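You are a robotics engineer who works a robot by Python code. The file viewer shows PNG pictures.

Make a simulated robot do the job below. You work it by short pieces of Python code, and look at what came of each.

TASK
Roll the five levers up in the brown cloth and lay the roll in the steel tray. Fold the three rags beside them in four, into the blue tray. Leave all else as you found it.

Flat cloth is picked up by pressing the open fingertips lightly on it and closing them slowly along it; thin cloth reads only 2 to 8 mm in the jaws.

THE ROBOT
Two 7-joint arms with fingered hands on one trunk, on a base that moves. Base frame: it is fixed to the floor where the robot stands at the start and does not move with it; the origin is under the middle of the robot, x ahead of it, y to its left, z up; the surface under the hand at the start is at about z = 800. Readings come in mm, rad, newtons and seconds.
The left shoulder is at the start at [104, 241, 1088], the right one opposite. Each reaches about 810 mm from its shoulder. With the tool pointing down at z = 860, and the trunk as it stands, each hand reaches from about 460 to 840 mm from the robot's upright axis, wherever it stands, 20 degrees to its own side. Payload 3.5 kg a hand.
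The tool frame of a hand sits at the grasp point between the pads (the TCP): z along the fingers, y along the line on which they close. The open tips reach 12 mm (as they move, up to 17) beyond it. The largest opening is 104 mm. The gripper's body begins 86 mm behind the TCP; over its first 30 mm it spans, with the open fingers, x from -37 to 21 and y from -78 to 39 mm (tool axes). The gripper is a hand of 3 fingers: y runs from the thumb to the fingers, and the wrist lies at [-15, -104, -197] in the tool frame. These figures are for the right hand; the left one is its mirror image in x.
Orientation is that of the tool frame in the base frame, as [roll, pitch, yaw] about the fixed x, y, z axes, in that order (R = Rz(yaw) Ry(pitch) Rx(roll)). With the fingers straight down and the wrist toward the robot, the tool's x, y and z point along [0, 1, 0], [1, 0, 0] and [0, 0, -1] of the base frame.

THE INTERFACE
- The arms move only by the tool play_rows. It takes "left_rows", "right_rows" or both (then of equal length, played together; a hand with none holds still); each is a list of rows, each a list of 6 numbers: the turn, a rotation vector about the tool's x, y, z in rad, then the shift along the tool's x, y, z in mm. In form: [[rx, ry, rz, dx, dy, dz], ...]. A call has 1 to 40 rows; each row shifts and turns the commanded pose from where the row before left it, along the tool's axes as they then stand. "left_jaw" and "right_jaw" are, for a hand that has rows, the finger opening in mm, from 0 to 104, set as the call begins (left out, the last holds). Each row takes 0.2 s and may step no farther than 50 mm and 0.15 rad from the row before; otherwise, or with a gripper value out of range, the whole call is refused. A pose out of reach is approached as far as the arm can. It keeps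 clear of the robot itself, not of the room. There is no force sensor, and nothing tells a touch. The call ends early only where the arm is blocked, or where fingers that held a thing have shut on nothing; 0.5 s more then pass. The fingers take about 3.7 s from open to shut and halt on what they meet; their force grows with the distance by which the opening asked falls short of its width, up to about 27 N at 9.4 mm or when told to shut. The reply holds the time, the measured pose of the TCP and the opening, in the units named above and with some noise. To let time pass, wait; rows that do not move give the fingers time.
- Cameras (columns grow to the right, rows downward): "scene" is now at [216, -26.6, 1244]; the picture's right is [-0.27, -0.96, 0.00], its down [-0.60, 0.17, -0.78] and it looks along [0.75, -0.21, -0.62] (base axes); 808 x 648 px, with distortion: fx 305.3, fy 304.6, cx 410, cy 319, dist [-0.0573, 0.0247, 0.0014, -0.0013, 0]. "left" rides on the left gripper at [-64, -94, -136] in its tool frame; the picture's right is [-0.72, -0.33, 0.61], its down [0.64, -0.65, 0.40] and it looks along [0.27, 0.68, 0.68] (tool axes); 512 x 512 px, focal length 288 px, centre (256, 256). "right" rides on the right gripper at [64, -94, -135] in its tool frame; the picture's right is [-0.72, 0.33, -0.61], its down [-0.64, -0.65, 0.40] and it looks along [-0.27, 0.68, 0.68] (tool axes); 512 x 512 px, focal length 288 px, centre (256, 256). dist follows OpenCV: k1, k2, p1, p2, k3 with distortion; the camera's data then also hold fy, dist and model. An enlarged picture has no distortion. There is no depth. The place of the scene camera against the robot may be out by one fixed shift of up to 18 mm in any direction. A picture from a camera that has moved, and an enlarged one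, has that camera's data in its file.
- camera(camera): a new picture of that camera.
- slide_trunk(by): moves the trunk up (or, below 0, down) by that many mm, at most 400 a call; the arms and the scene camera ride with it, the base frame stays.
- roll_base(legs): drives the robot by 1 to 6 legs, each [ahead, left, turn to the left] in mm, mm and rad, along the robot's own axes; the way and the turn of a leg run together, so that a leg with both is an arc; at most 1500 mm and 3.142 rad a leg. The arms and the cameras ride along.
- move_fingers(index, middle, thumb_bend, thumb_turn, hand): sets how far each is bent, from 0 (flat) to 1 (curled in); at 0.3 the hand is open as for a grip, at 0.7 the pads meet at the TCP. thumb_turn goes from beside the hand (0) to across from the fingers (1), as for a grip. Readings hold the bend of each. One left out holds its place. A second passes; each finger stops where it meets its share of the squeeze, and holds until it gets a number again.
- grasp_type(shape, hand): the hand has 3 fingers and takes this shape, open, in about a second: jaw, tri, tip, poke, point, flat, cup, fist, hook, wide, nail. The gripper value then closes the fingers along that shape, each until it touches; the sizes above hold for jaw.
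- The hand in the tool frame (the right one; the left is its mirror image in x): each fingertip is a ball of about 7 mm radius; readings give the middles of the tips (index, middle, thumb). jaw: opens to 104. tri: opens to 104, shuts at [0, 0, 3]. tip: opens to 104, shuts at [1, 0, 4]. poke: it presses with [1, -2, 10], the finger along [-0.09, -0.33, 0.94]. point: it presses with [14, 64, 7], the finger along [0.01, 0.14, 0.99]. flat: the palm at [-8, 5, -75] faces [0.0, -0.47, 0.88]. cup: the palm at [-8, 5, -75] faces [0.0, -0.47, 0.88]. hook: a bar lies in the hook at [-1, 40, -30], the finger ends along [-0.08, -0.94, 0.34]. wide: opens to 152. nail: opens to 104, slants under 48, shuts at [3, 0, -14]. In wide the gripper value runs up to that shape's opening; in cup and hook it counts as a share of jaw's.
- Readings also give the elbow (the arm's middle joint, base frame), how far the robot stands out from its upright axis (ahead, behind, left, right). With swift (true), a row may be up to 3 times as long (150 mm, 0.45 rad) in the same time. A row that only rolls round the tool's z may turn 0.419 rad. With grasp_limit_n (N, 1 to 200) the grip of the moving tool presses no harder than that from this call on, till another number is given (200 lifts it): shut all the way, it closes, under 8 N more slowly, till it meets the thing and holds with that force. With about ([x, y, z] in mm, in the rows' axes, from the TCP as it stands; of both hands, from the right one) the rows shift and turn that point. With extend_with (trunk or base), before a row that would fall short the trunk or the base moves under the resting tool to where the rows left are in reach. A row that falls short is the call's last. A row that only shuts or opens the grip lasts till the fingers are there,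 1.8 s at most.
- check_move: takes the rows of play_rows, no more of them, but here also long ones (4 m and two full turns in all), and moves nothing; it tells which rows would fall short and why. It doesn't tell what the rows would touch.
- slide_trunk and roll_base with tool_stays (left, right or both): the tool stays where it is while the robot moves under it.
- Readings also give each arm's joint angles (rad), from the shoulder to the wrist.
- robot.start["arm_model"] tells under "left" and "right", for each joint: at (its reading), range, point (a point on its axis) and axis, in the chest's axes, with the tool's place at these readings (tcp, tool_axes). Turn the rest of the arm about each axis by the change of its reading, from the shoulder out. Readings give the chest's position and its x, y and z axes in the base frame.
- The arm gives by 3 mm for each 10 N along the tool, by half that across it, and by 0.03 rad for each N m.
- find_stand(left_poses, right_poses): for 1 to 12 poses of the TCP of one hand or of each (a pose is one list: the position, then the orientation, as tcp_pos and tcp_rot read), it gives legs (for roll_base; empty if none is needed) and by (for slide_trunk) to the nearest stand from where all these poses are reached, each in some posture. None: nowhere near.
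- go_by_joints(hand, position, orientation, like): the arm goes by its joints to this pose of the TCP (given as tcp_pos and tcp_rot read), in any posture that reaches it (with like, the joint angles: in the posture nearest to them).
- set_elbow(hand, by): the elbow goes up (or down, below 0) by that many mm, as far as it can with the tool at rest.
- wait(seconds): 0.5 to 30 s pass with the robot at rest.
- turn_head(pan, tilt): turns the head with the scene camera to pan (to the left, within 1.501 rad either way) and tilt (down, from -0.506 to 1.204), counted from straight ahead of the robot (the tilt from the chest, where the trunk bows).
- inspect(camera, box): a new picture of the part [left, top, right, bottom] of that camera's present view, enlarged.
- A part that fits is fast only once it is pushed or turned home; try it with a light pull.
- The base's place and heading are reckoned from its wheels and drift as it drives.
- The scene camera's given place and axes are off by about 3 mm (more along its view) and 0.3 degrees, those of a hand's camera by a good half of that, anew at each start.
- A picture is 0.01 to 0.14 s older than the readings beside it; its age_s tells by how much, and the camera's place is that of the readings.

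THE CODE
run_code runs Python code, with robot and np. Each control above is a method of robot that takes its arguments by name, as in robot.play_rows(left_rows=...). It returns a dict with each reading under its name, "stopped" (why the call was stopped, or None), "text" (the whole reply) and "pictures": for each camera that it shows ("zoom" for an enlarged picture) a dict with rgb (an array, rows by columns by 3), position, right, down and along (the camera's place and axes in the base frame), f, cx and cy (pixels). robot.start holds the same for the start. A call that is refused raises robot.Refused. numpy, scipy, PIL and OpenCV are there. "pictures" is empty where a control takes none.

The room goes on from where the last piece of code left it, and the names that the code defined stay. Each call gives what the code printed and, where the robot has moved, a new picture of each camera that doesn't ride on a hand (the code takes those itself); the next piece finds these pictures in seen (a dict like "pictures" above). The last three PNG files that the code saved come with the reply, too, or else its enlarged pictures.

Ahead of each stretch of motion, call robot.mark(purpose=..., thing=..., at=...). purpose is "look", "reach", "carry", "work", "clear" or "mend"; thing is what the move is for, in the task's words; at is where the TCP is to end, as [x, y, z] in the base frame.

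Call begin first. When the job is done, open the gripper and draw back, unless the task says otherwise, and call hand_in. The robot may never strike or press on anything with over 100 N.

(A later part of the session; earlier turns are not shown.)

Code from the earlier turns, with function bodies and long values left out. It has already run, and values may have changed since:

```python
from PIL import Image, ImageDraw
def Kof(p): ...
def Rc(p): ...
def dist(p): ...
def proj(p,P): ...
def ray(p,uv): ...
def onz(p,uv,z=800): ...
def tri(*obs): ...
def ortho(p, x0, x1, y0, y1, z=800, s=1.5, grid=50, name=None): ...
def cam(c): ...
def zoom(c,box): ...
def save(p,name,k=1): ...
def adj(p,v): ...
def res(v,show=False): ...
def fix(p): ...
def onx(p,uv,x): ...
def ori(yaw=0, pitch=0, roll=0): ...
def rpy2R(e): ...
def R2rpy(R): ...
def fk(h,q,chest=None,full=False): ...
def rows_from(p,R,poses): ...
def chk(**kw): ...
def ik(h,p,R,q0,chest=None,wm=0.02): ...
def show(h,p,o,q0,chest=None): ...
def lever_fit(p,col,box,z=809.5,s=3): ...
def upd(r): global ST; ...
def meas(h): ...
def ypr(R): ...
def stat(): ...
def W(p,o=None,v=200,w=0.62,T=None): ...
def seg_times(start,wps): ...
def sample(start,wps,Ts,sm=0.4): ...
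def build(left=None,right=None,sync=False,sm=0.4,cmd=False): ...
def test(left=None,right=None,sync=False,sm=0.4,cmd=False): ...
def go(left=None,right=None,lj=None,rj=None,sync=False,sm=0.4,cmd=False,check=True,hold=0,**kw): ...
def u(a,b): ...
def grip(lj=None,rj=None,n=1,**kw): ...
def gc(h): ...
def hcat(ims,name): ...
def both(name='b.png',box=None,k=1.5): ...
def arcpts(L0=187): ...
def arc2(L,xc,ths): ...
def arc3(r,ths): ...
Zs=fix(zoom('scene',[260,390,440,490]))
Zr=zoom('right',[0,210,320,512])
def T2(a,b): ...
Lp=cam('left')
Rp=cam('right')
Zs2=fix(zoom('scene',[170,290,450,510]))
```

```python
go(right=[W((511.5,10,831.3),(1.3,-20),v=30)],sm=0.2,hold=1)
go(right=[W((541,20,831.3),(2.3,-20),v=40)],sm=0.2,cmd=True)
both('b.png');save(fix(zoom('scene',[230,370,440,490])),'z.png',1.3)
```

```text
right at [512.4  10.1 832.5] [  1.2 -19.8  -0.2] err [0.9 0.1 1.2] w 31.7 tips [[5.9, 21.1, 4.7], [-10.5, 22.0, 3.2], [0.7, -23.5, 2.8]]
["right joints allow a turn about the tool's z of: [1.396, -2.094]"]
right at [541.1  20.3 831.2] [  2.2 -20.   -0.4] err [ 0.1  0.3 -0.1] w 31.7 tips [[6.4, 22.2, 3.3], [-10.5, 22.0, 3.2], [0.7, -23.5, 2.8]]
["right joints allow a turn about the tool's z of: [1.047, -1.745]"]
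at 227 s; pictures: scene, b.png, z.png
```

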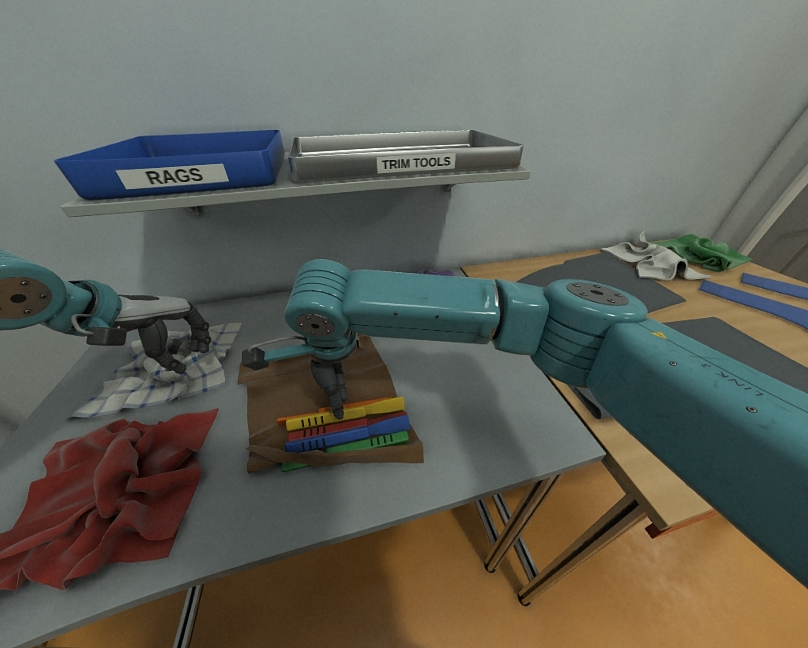

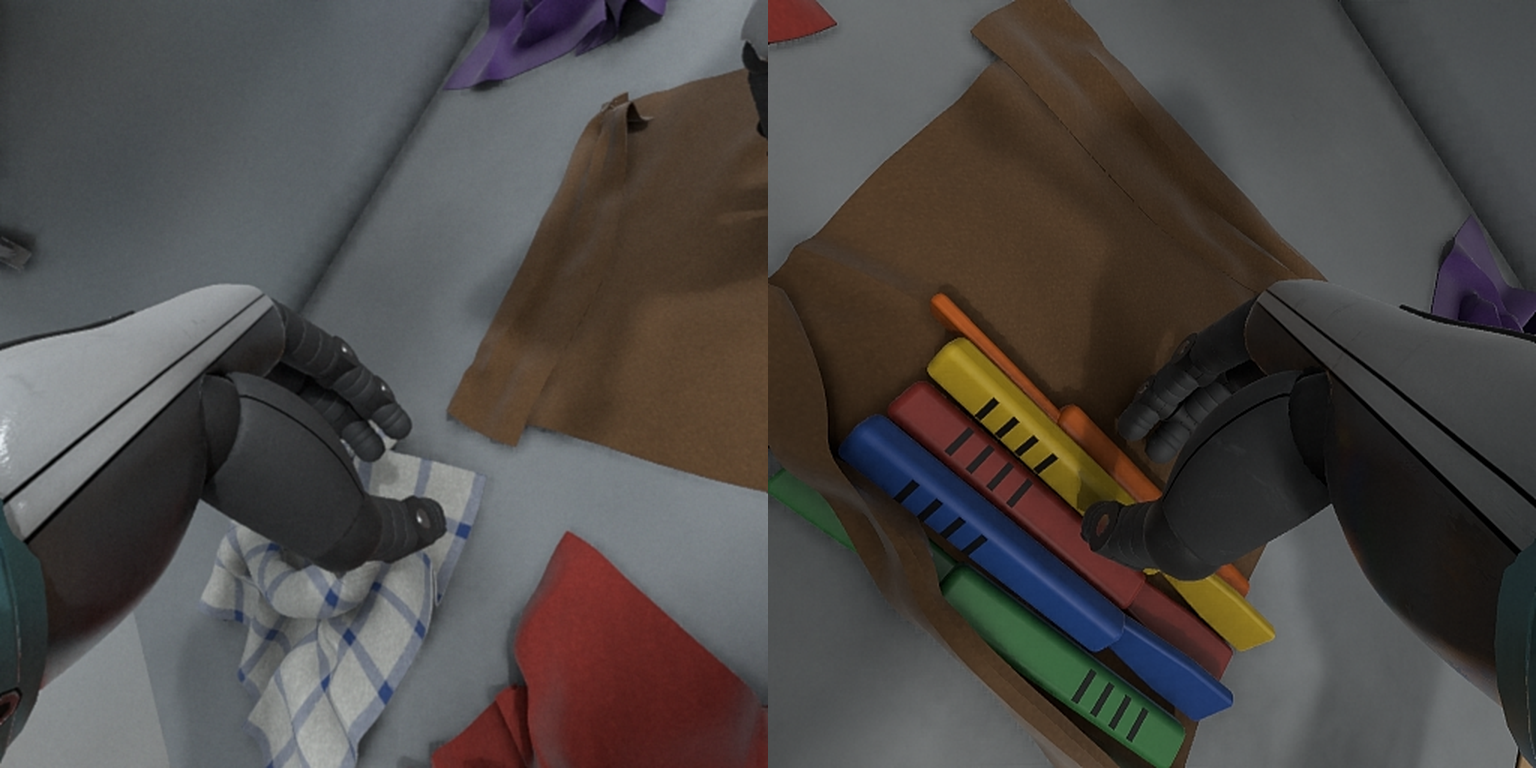

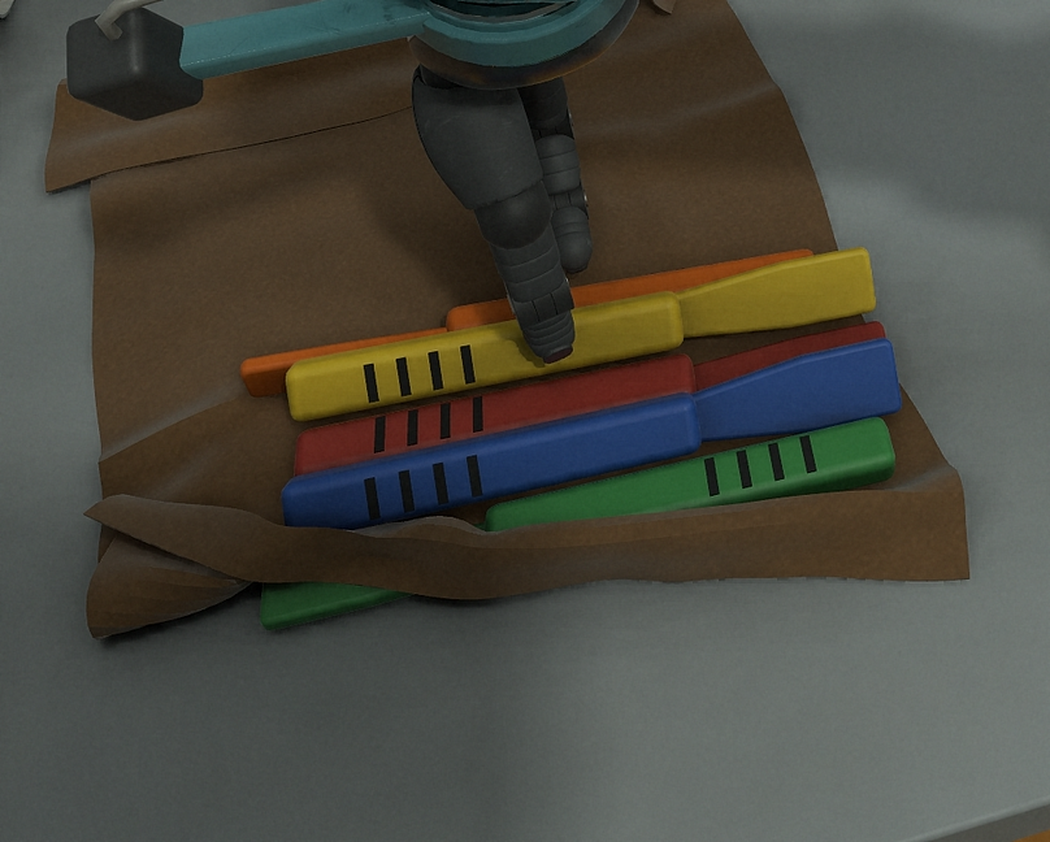

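```python
robot.mark(purpose='mend',thing='yellow and blue levers',at=[510,-112,835])
go(right=[W((540,18,862),v=100),W((510,-112,862),(2,0)),W((510,-112,840),v=80)],cmd=True,rj=27)
Zs=fix(zoom('scene',[260,385,440,485]));Zr=zoom('right',[0,130,300,430])
save(Zs,'z.png',1.5);save(Zr,'r.png',2)
```

```text
right at [ 509.9 -111.7  840.2] [ 2.3 -0.2 -0.1] err [-0.1  0.3  0.2] w 27.1 tips [[5.8, 19.5, 3.7], [-11.1, 20.7, 3.6], [0.5, -20.8, 3.2]]
["right joints allow a turn about the tool's z of: [1.745, -4.014]"]
at 230 s; pictures: scene, z.png, r.png
```

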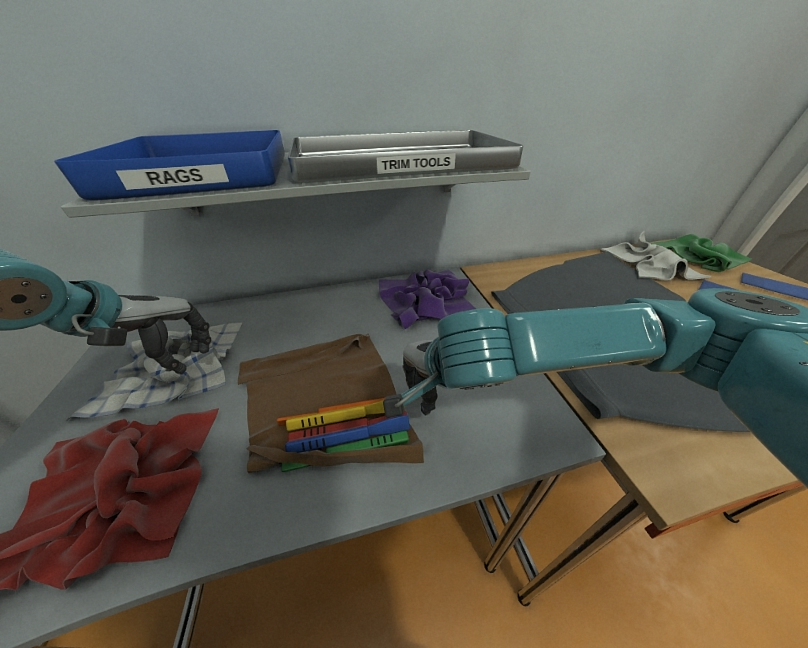

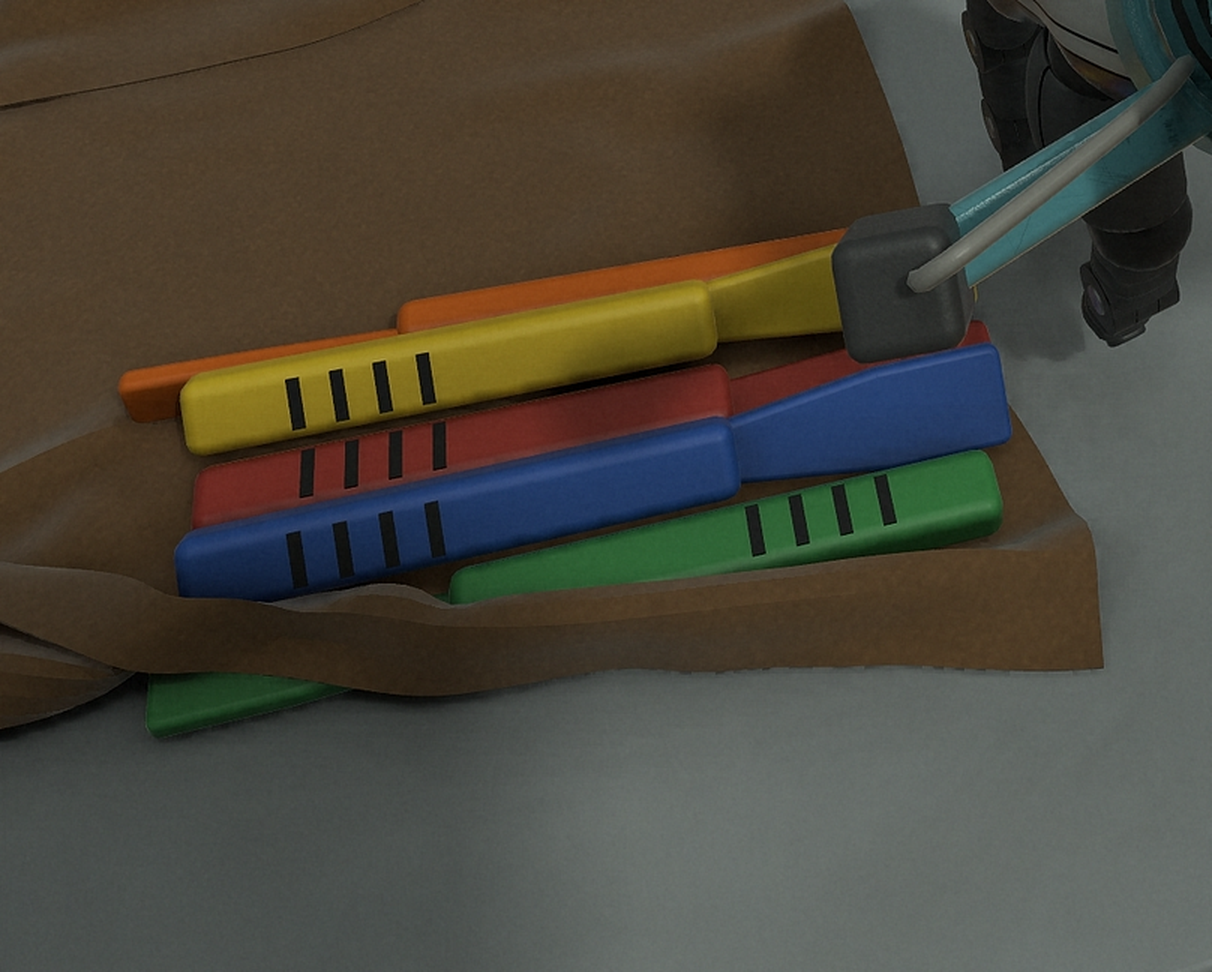

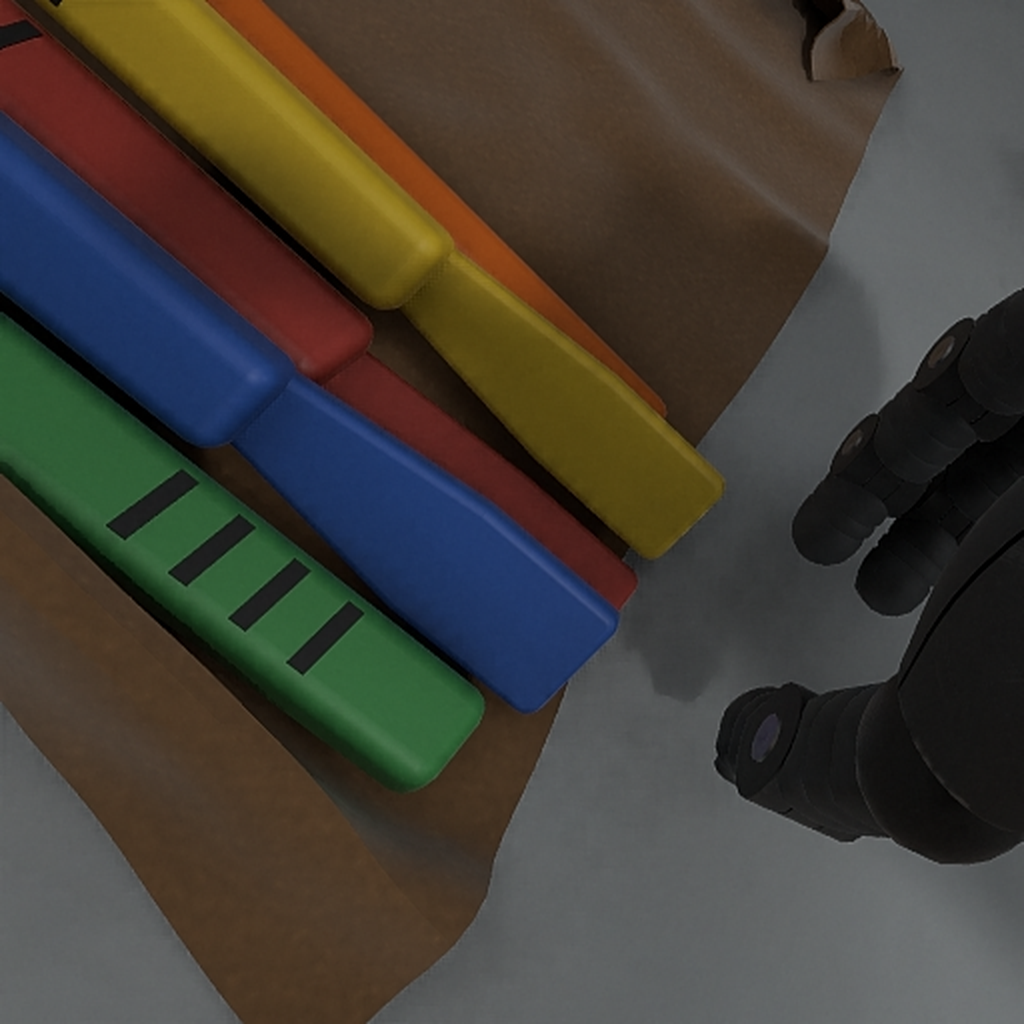

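```python
for n,a,b in [('btipfar',(992,347),(612,615)),('btipnear',(1009,441),(528,712)),('g1',(886,499),(325,638)),('g4',(755,530),(152,504)),('ysh top',(705,288),(432,245)),('ysh bot',(715,350),(392,305)),('bsh top',(725,425),(265,375)),('rsh',(724,370),(368,325)),('gbuttfar',(990,455),(480,700))]:
    print(n,*T2(a,b))
print('ytip',onz(Zr,[(722/2,482/2)],825),onz(Zr,[(652/2,558/2)],808),'rtip',onz(Zr,[(636/2,578/2)],810),'obutt',onz(Zr,[(665/2,410/2)],818))
print('ymarks',onz(Zs,[(294/1.5,403/1.5),(425/1.5,378/1.5)],817))
```

```text
btipfar [502.5 -85.5 807.3] [0.4 0.4]
btipnear [482.8 -84.8 797.2] [0.1 0.1]
g1 [467.5 -50.9 812.5] [0.3 0.3]
g4 [468.1 -20.7 812.7] [0.2 0.2]
ysh top [519.8 -19.7 833.2] [0.1 0.1]
ysh bot [517.6 -19.6 813.1] [1.1 1.1]
bsh top [488.1 -18.5 824.9] [0. 0.]
rsh [509.3 -20.6 816.7] [1.2 1.2]
gbuttfar [477.8 -77.4 801.8] [1.2 1.2]
ytip [[528.8 -84.1 825. ]] [[516.6 -85.  808. ]] rtip [[509.8 -84.3 810. ]] obutt [[538.2 -67.7 818. ]]
ymarks [[526.3  78.2 817. ]
 [524.7  48.1 817. ]]
at 230 s; pictures: none, as the robot has not moved
```

```python
robot.mark(purpose='mend',thing='yellow and orange levers, parting them from the rest',at=[572,-37,814])
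go(right=[W((530,-80,852),(2,0),v=100),W((544.5,-38,848),v=80),W((544.5,-38,817),v=35)],rj=50)
Zr=zoom('right',[100,200,360,460]);save(Zr,'r0.png',1.5)
go(right=[W((551,-38,814.5),v=25),W((575,-38,814.5),v=30)],cmd=True,sm=0.2)
both('b.png');save(fix(zoom('scene',[230,370,440,490])),'z.png',1.3)
```

```text
right at [545.  -37.8 818.9] [ 1.8  0.3 -0.2] err [0.5 0.2 1.9] w 49.7 tips [[6.0, 30.6, 3.5], [-11.6, 31.8, 4.3], [0.1, -34.2, 2.7]]
["right joints allow a turn about the tool's z of: [2.269, -2.793]"]
right at [575.6 -38.2 816.1] [ 1.7  0.  -0.2] err [ 0.6 -0.2  1.6] w 48.4 tips [[6.0, 30.6, 3.5], [-11.6, 31.8, 4.3], [0.4, -29.8, 2.5]]
["right joints allow a turn about the tool's z of: [1.92, -2.269]"]
at 235 s; pictures: scene, r0.png, b.png, z.png
```

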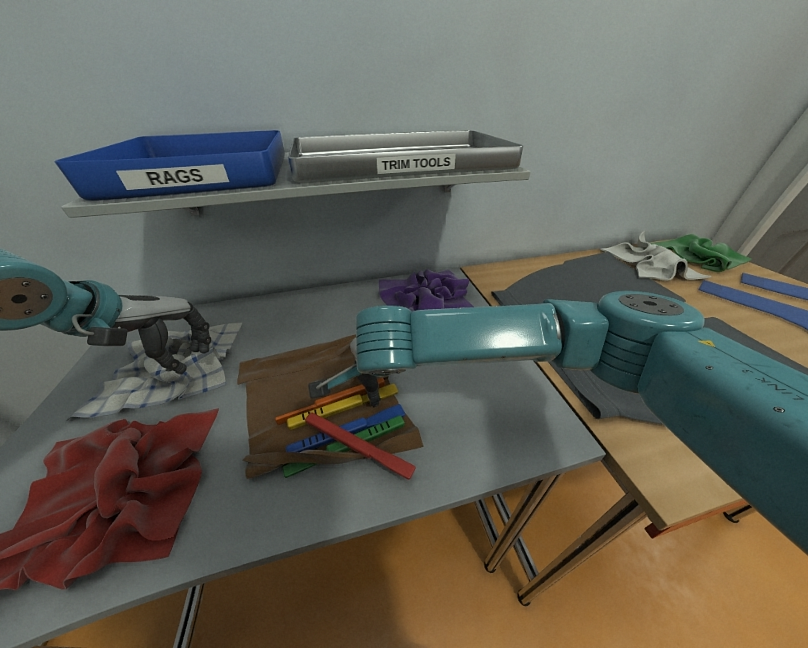

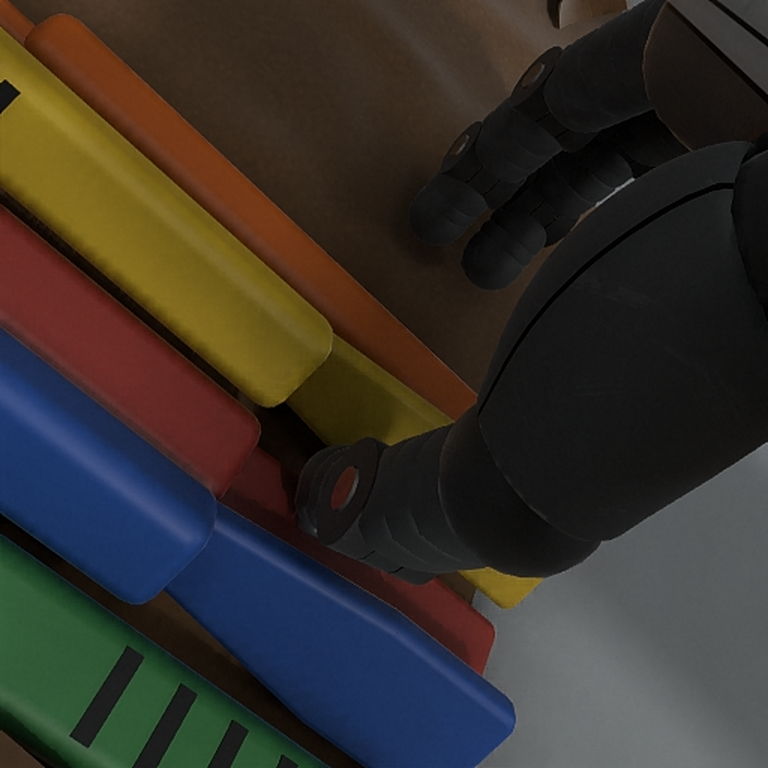

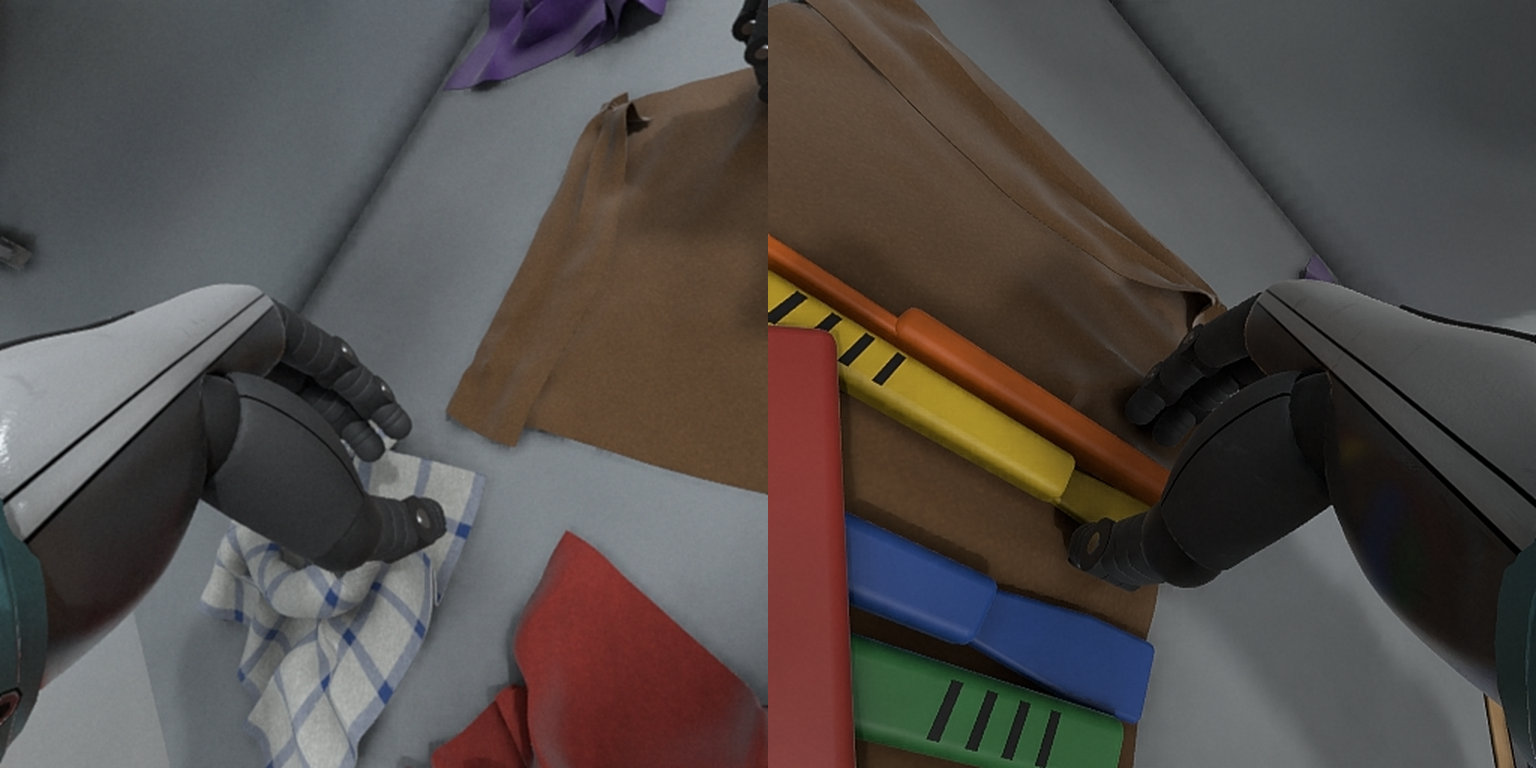

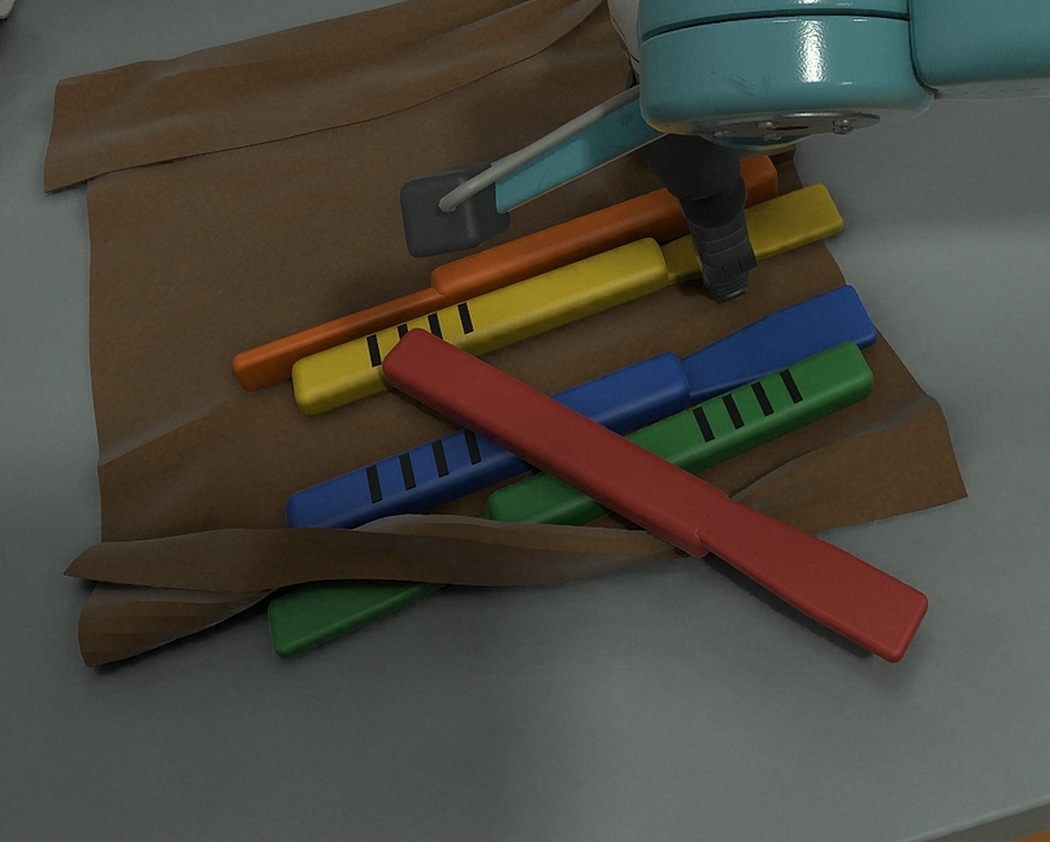

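```python
Zs=fix(zoom('scene',[260,375,440,495]))
print(lever_fit(Zs,'red',(370,560,-110,120),z=820))
robot.mark(purpose='mend',thing='red lever',at=[478,22,855])
go(right=[W((573,-38,860),v=100),W((600,-170,890),(10,0))],left=[W((640,235,900),T=0.5),W((478,22,875),(-40,0)),W((478,22,858),v=80)],cmd=True,lj=34)
Zs=fix(zoom('scene',[260,375,440,495]));Zl=zoom('left',[180,100,512,432])
save(Zs,'z.png',1.5);save(Zl,'l.png',2)
```

```text
(array([468.9,   1.4]), np.float64(46.26901210696961), array([403.6, -66.9]), array([537.1,  72.6]))
left at [478.3  22.9 857.6] [-40.2   0.3  -0. ] err [ 0.3  0.9 -0.4] w 33.0 tips [[-6.7, 24.4, 3.7], [10.6, 24.0, 4.1], [-0.5, -25.9, 2.5]]
right at [ 599.7 -170.4  890.2] [ 9.7  0.2 -0.1] err [-0.3 -0.4  0.2] w 49.9 tips [[6.0, 30.6, 3.5], [-11.6, 31.8, 4.3], [0.1, -32.6, 3.2]]
["left joints allow a turn about the tool's z of: [3.491, -2.094]", "right joints allow a turn about the tool's z of: [2.443, -2.094]"]
at 238 s; pictures: scene, z.png, l.png
```

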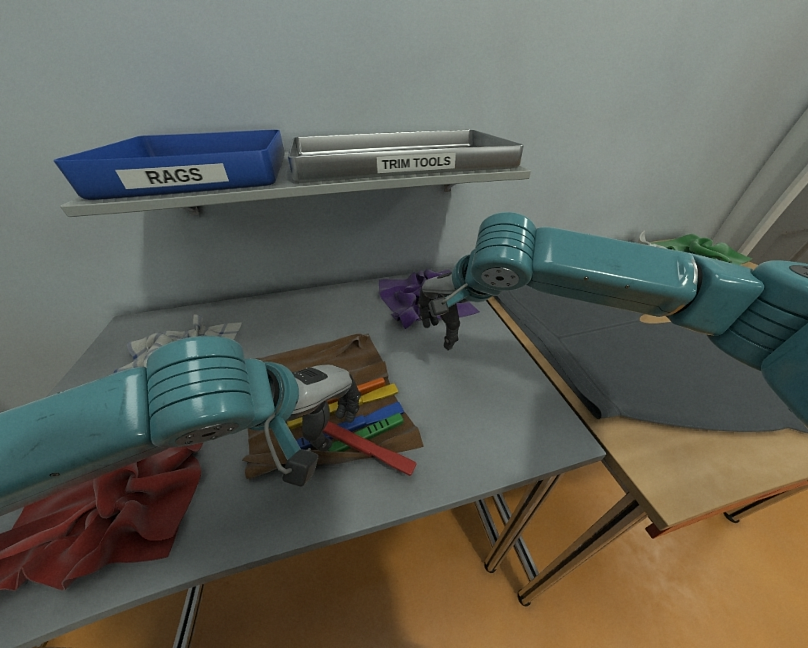

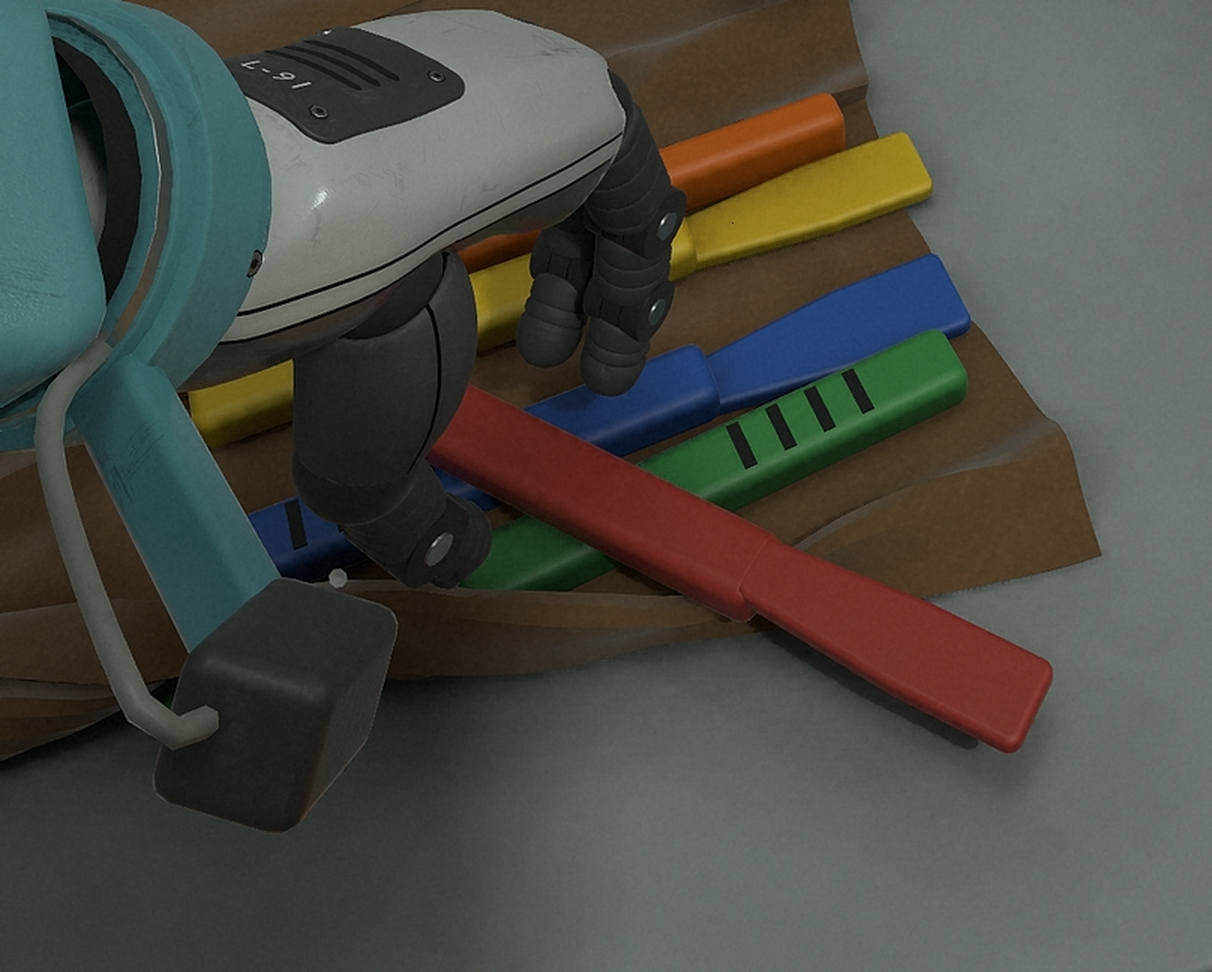

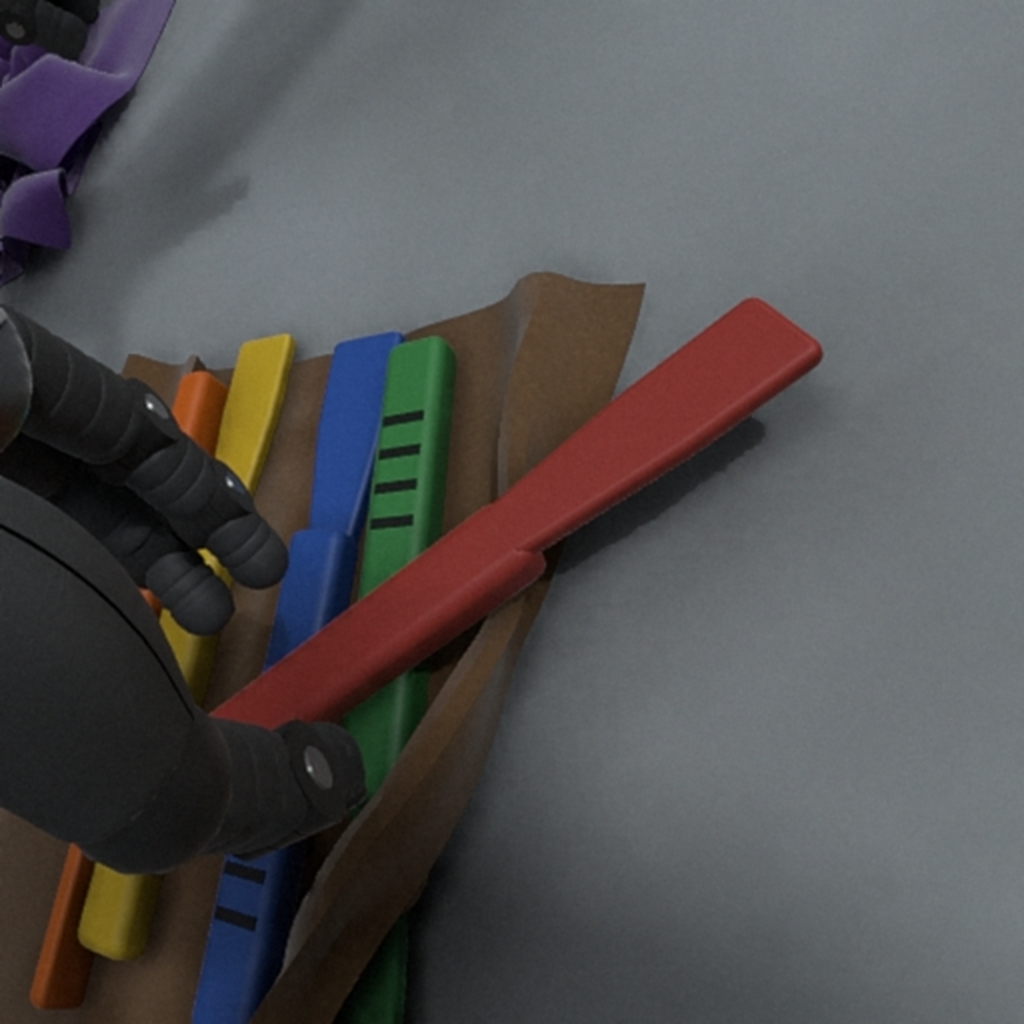

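```python
def T3(a,b): 
    return tri((Zs,((a[0]+.5)/1.5-.5,(a[1]+.5)/1.5-.5)),(Zl,((b[0]+.5)/2-.5,(b[1]+.5)/2-.5)))
for n,a,b in [('rtipA',(1050,664),(754,299)),('rtipB',(1015,745),(820,349)),('rshA',(778,541),(494,503)),('rshB',(745,590),(530,551)),('g1',(858,391),(404,418)),('g4',(742,445),(392,522)),('ytipfar',(903,134),(245,339)),('btipfar',(935,255),(338,344)),('obutt',(828,97),(190,374))]:
    print(n,*T3(a,b))
Lp=cam('left');ortho(Lp,380,580,-110,130,z=827,s=3.5,grid=20,name='o1.png')
```

```text
rtipA [416.4 -74.9 823.7] [1. 1.]
rtipB [403.5 -63.7 822.3] [1.3 1.3]
rshA [456.7 -24.8 827.1] [1. 1.]
rshB [447.9 -16.1 825. ] [0.2 0.2]
g1 [495.5 -50.4 815. ] [1. 1.]
g4 [488.2 -21.3 816.1] [0.9 0.9]
ytipfar [570.6 -79.2 811.1] [0.6 0.6]
btipfar [533.8 -78.7 806.9] [1. 1.]
obutt [581.5 -61.6 819. ] [0.1 0.1]
at 238 s; pictures: o1.png
```

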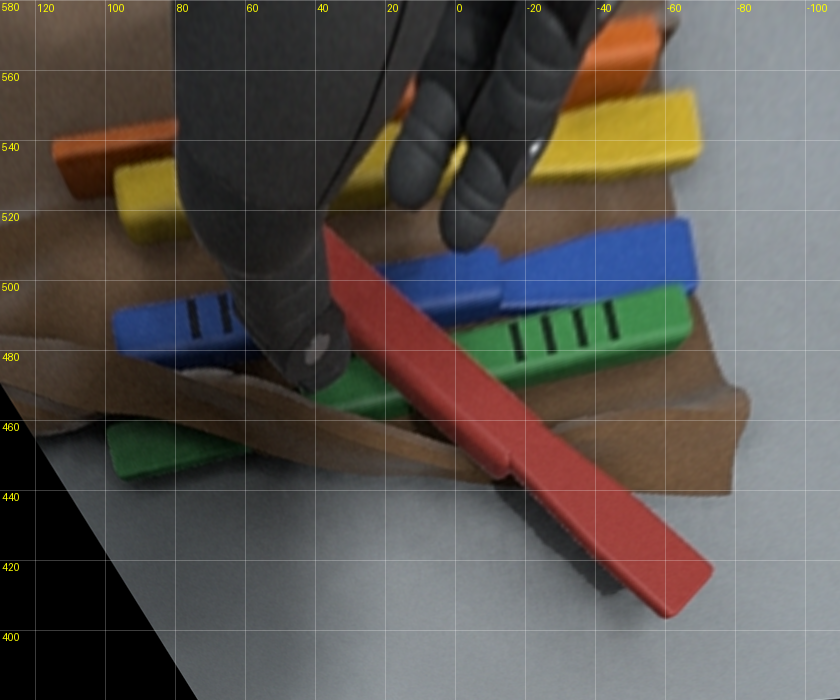

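```python
go(left=[W((480,10,845),(-42,0),v=60),W((480,10,829),v=40)])
grip(lj=0,grasp_limit_n=10);print(gc('left'))
assert gc('left')[1]>9
robot.mark(purpose='mend',thing='red lever aside; yellow and orange levers',at=[552,22,850])
go(left=[W((480,10,875),v=100),W((520,235,895),(-10,0))],right=[W((600,-170,890),T=1.0),W((552,22,870),(11,0)),W((552,22,850),v=80)],rj=46)
Rp=cam('right');Zs=fix(zoom('scene',[260,365,440,485]));save(Zs,'z.png',1.5);save(Rp,'r.png',2)
ortho(Rp,440,620,-110,160,z=814,s=3.5,grid=20,name='o1.png')
```

```text
left at [479.3  10.  828.7] [-41.9  -0.5   0. ] err [-0.7  0.  -0.3] w 33.0 tips [[-6.7, 24.4, 3.7], [10.6, 24.0, 4.1], [-0.5, -25.9, 2.5]]
["left joints allow a turn about the tool's z of: [3.316, -2.094]"]
left grip w 11.7 at [479.3  10.1 828.9] tips [[-4.5, 11.6, 4.2], [11.8, 10.9, 4.2], [0.2, -16.2, 2.8]] t 241.7
(np.float64(-2.4749999999999996), np.float64(13.45))
left at [520.  234.9 895. ] [-10.1   0.2   0.3] err [ 0.  -0.1  0. ] w 10.6 tips [[-4.5, 11.6, 4.2], [11.8, 10.9, 4.2], [0.2, -16.2, 2.8]]
right at [552.   21.3 850.8] [11.1  0.  -0.2] err [ 0.  -0.7  0.8] w 46.4 tips [[6.1, 30.2, 4.0], [-11.2, 29.8, 3.6], [0.2, -31.8, 2.9]]
["left joints allow a turn about the tool's z of: [3.665, -2.094]", "right joints allow a turn about the tool's z of: [1.745, -2.269]"]
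at 245 s; pictures: scene, z.png, r.png, o1.png
```

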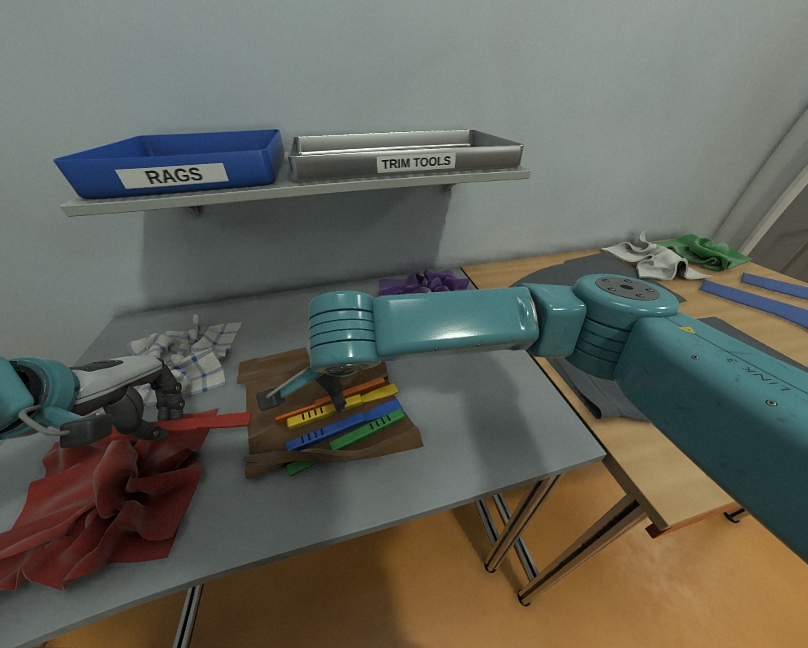

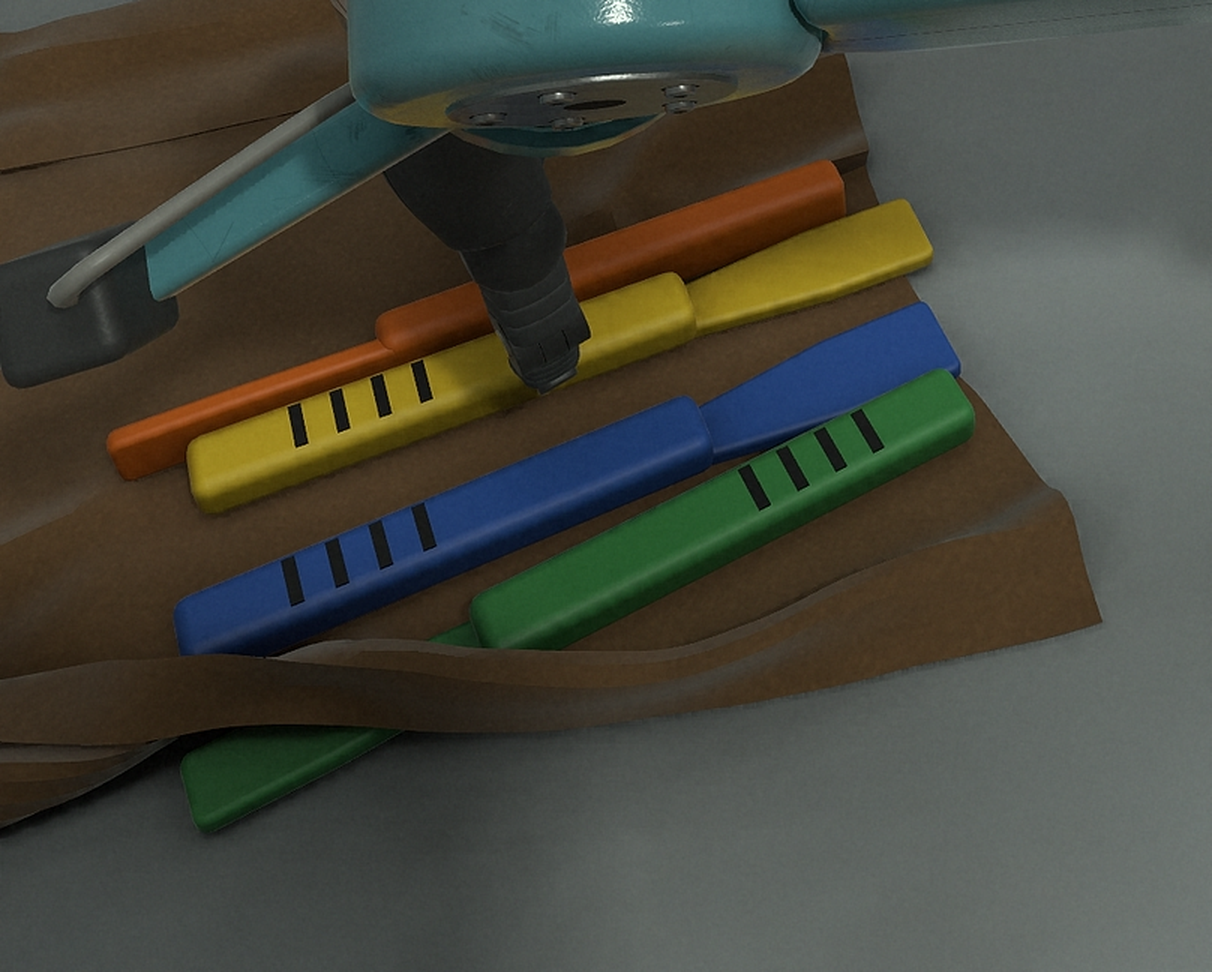

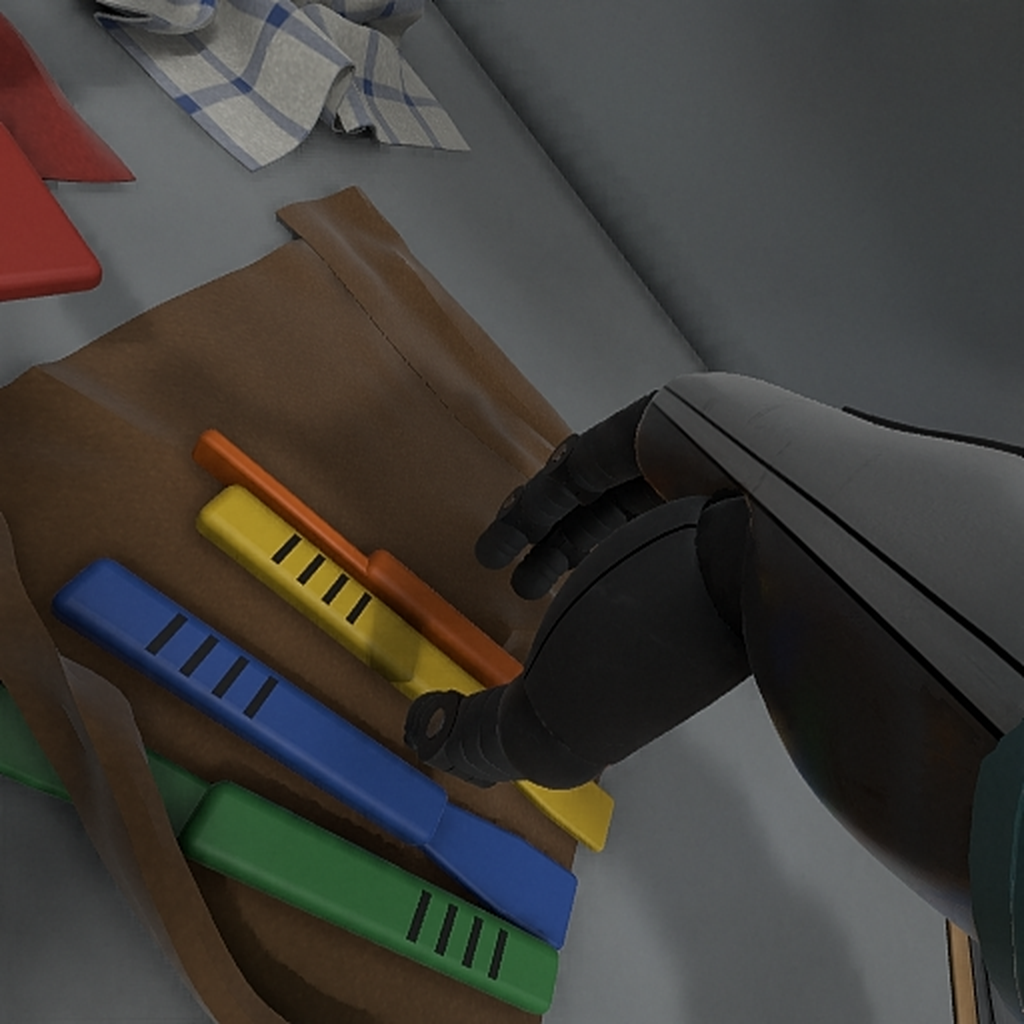

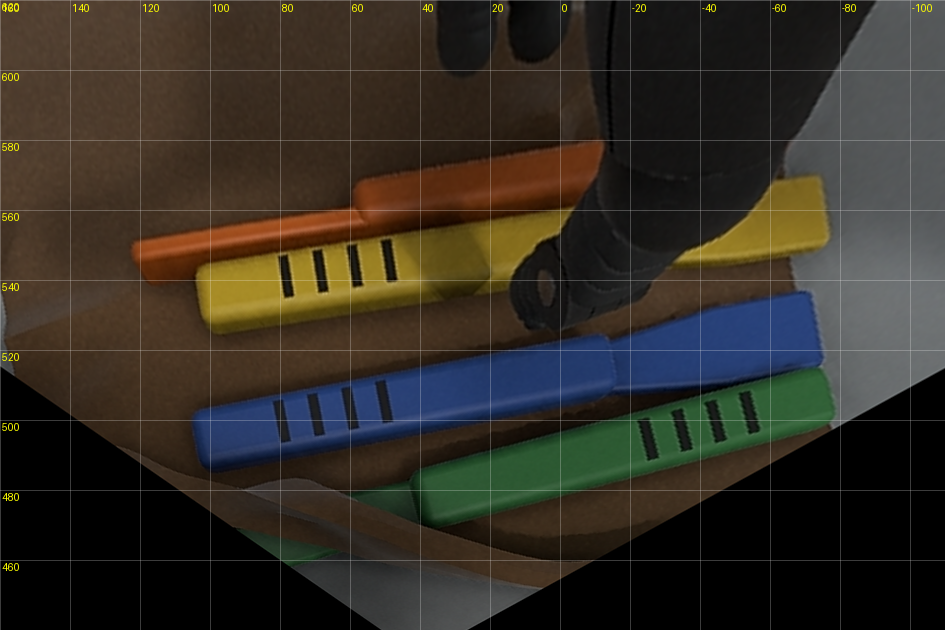

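```python
stat()
p=fix(zoom('scene',(150,200,500,520)))
ortho(p,400,800,-150,260,z=808,s=2.2,grid=50,name='o.png')
both('b.png')
```

```text
left [520.  234.9 895. ] [-10.1   0.2   0.3] w 10.6 tips [[-4.5, 11.6, 4.2], [11.8, 10.9, 4.2], [0.2, -16.2, 2.8]] q [1.499, 1.091, -1.189, 2.199, 1.004, -1.333, 0.918] elb [263.0, 496.0, 1047.0]
right [552.   21.3 850.8] [11.1  0.  -0.2] w 46.4 tips [[6.1, 30.2, 4.0], [-11.2, 29.8, 3.6], [0.2, -31.8, 2.9]] q [1.642, 0.251, -1.506, 1.745, 0.791, -1.447, 1.314] elb [400.0, -288.0, 1039.0]
t 244.8 base [1.8, -1.3, 0.0] chest [85.4, -0.0, 1091.6] [0.9715, 0.0, -0.2371] trunk [-186.0, 568.0]
at 245 s; pictures: o.png, b.png
```

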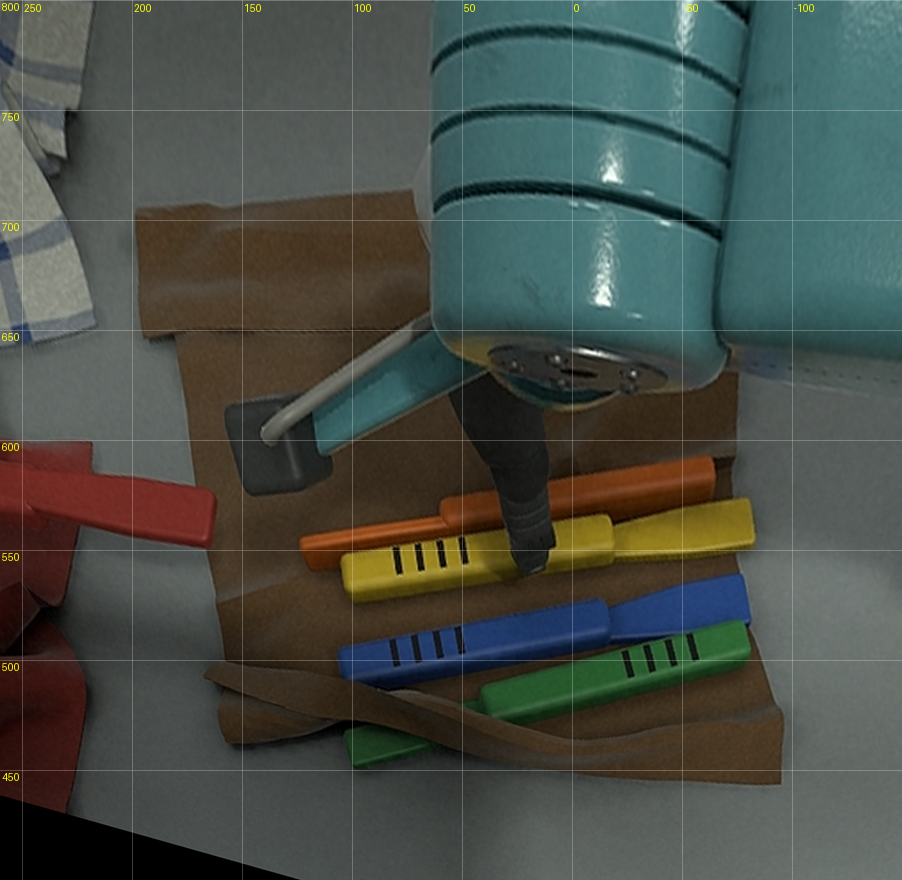

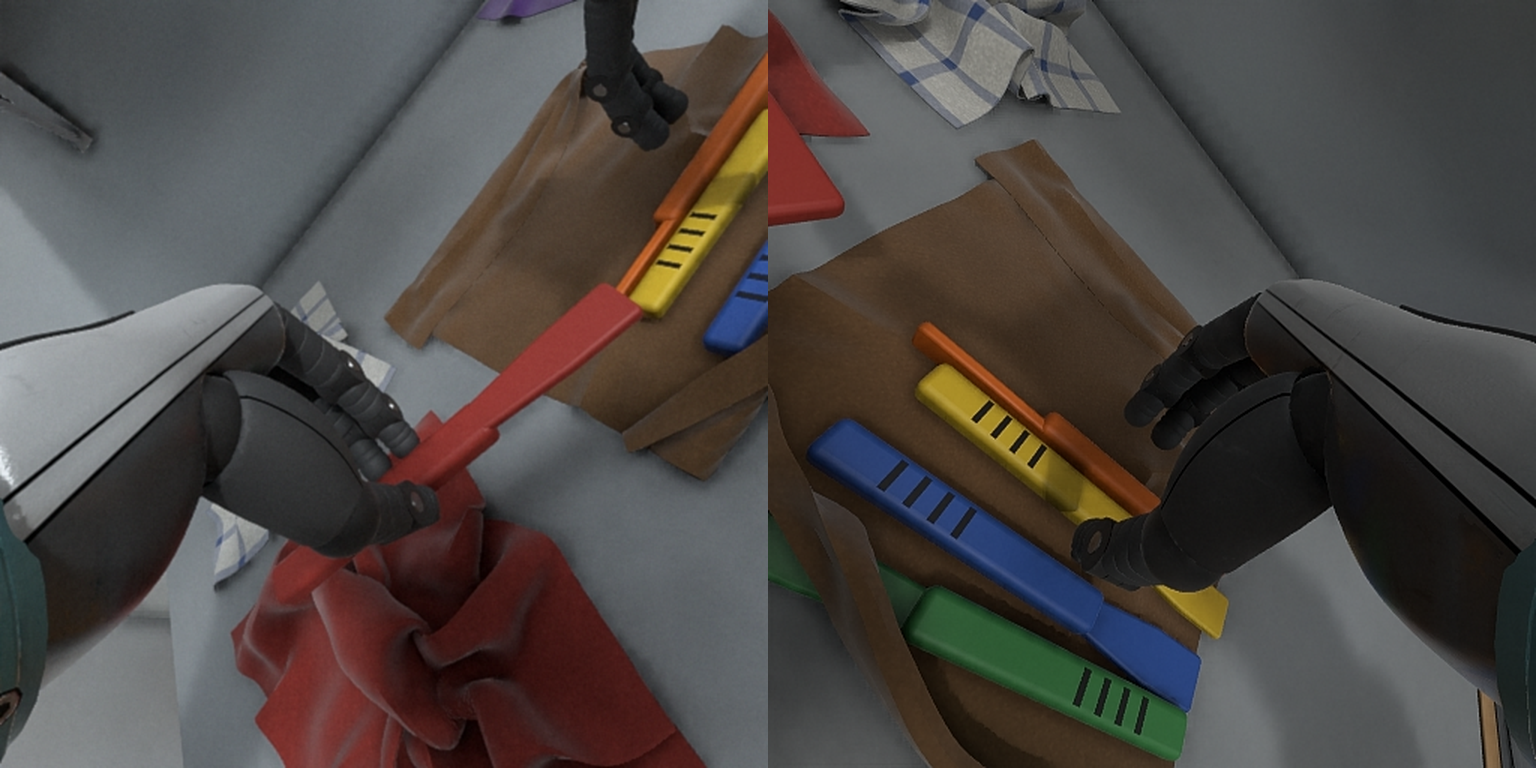

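```python
pr=cam('right')
a=ortho(pr,440,640,-110,190,z=813,s=3.2,grid=20)
b=ortho(p,440,640,-110,190,z=813,s=3.2,grid=20)
I=Image.new('RGB',(a.width,a.height*2));I.paste(a,(0,0));I.paste(b,(0,a.height));I.save('o.png')
```

```text
at 245 s; pictures: o.png
```

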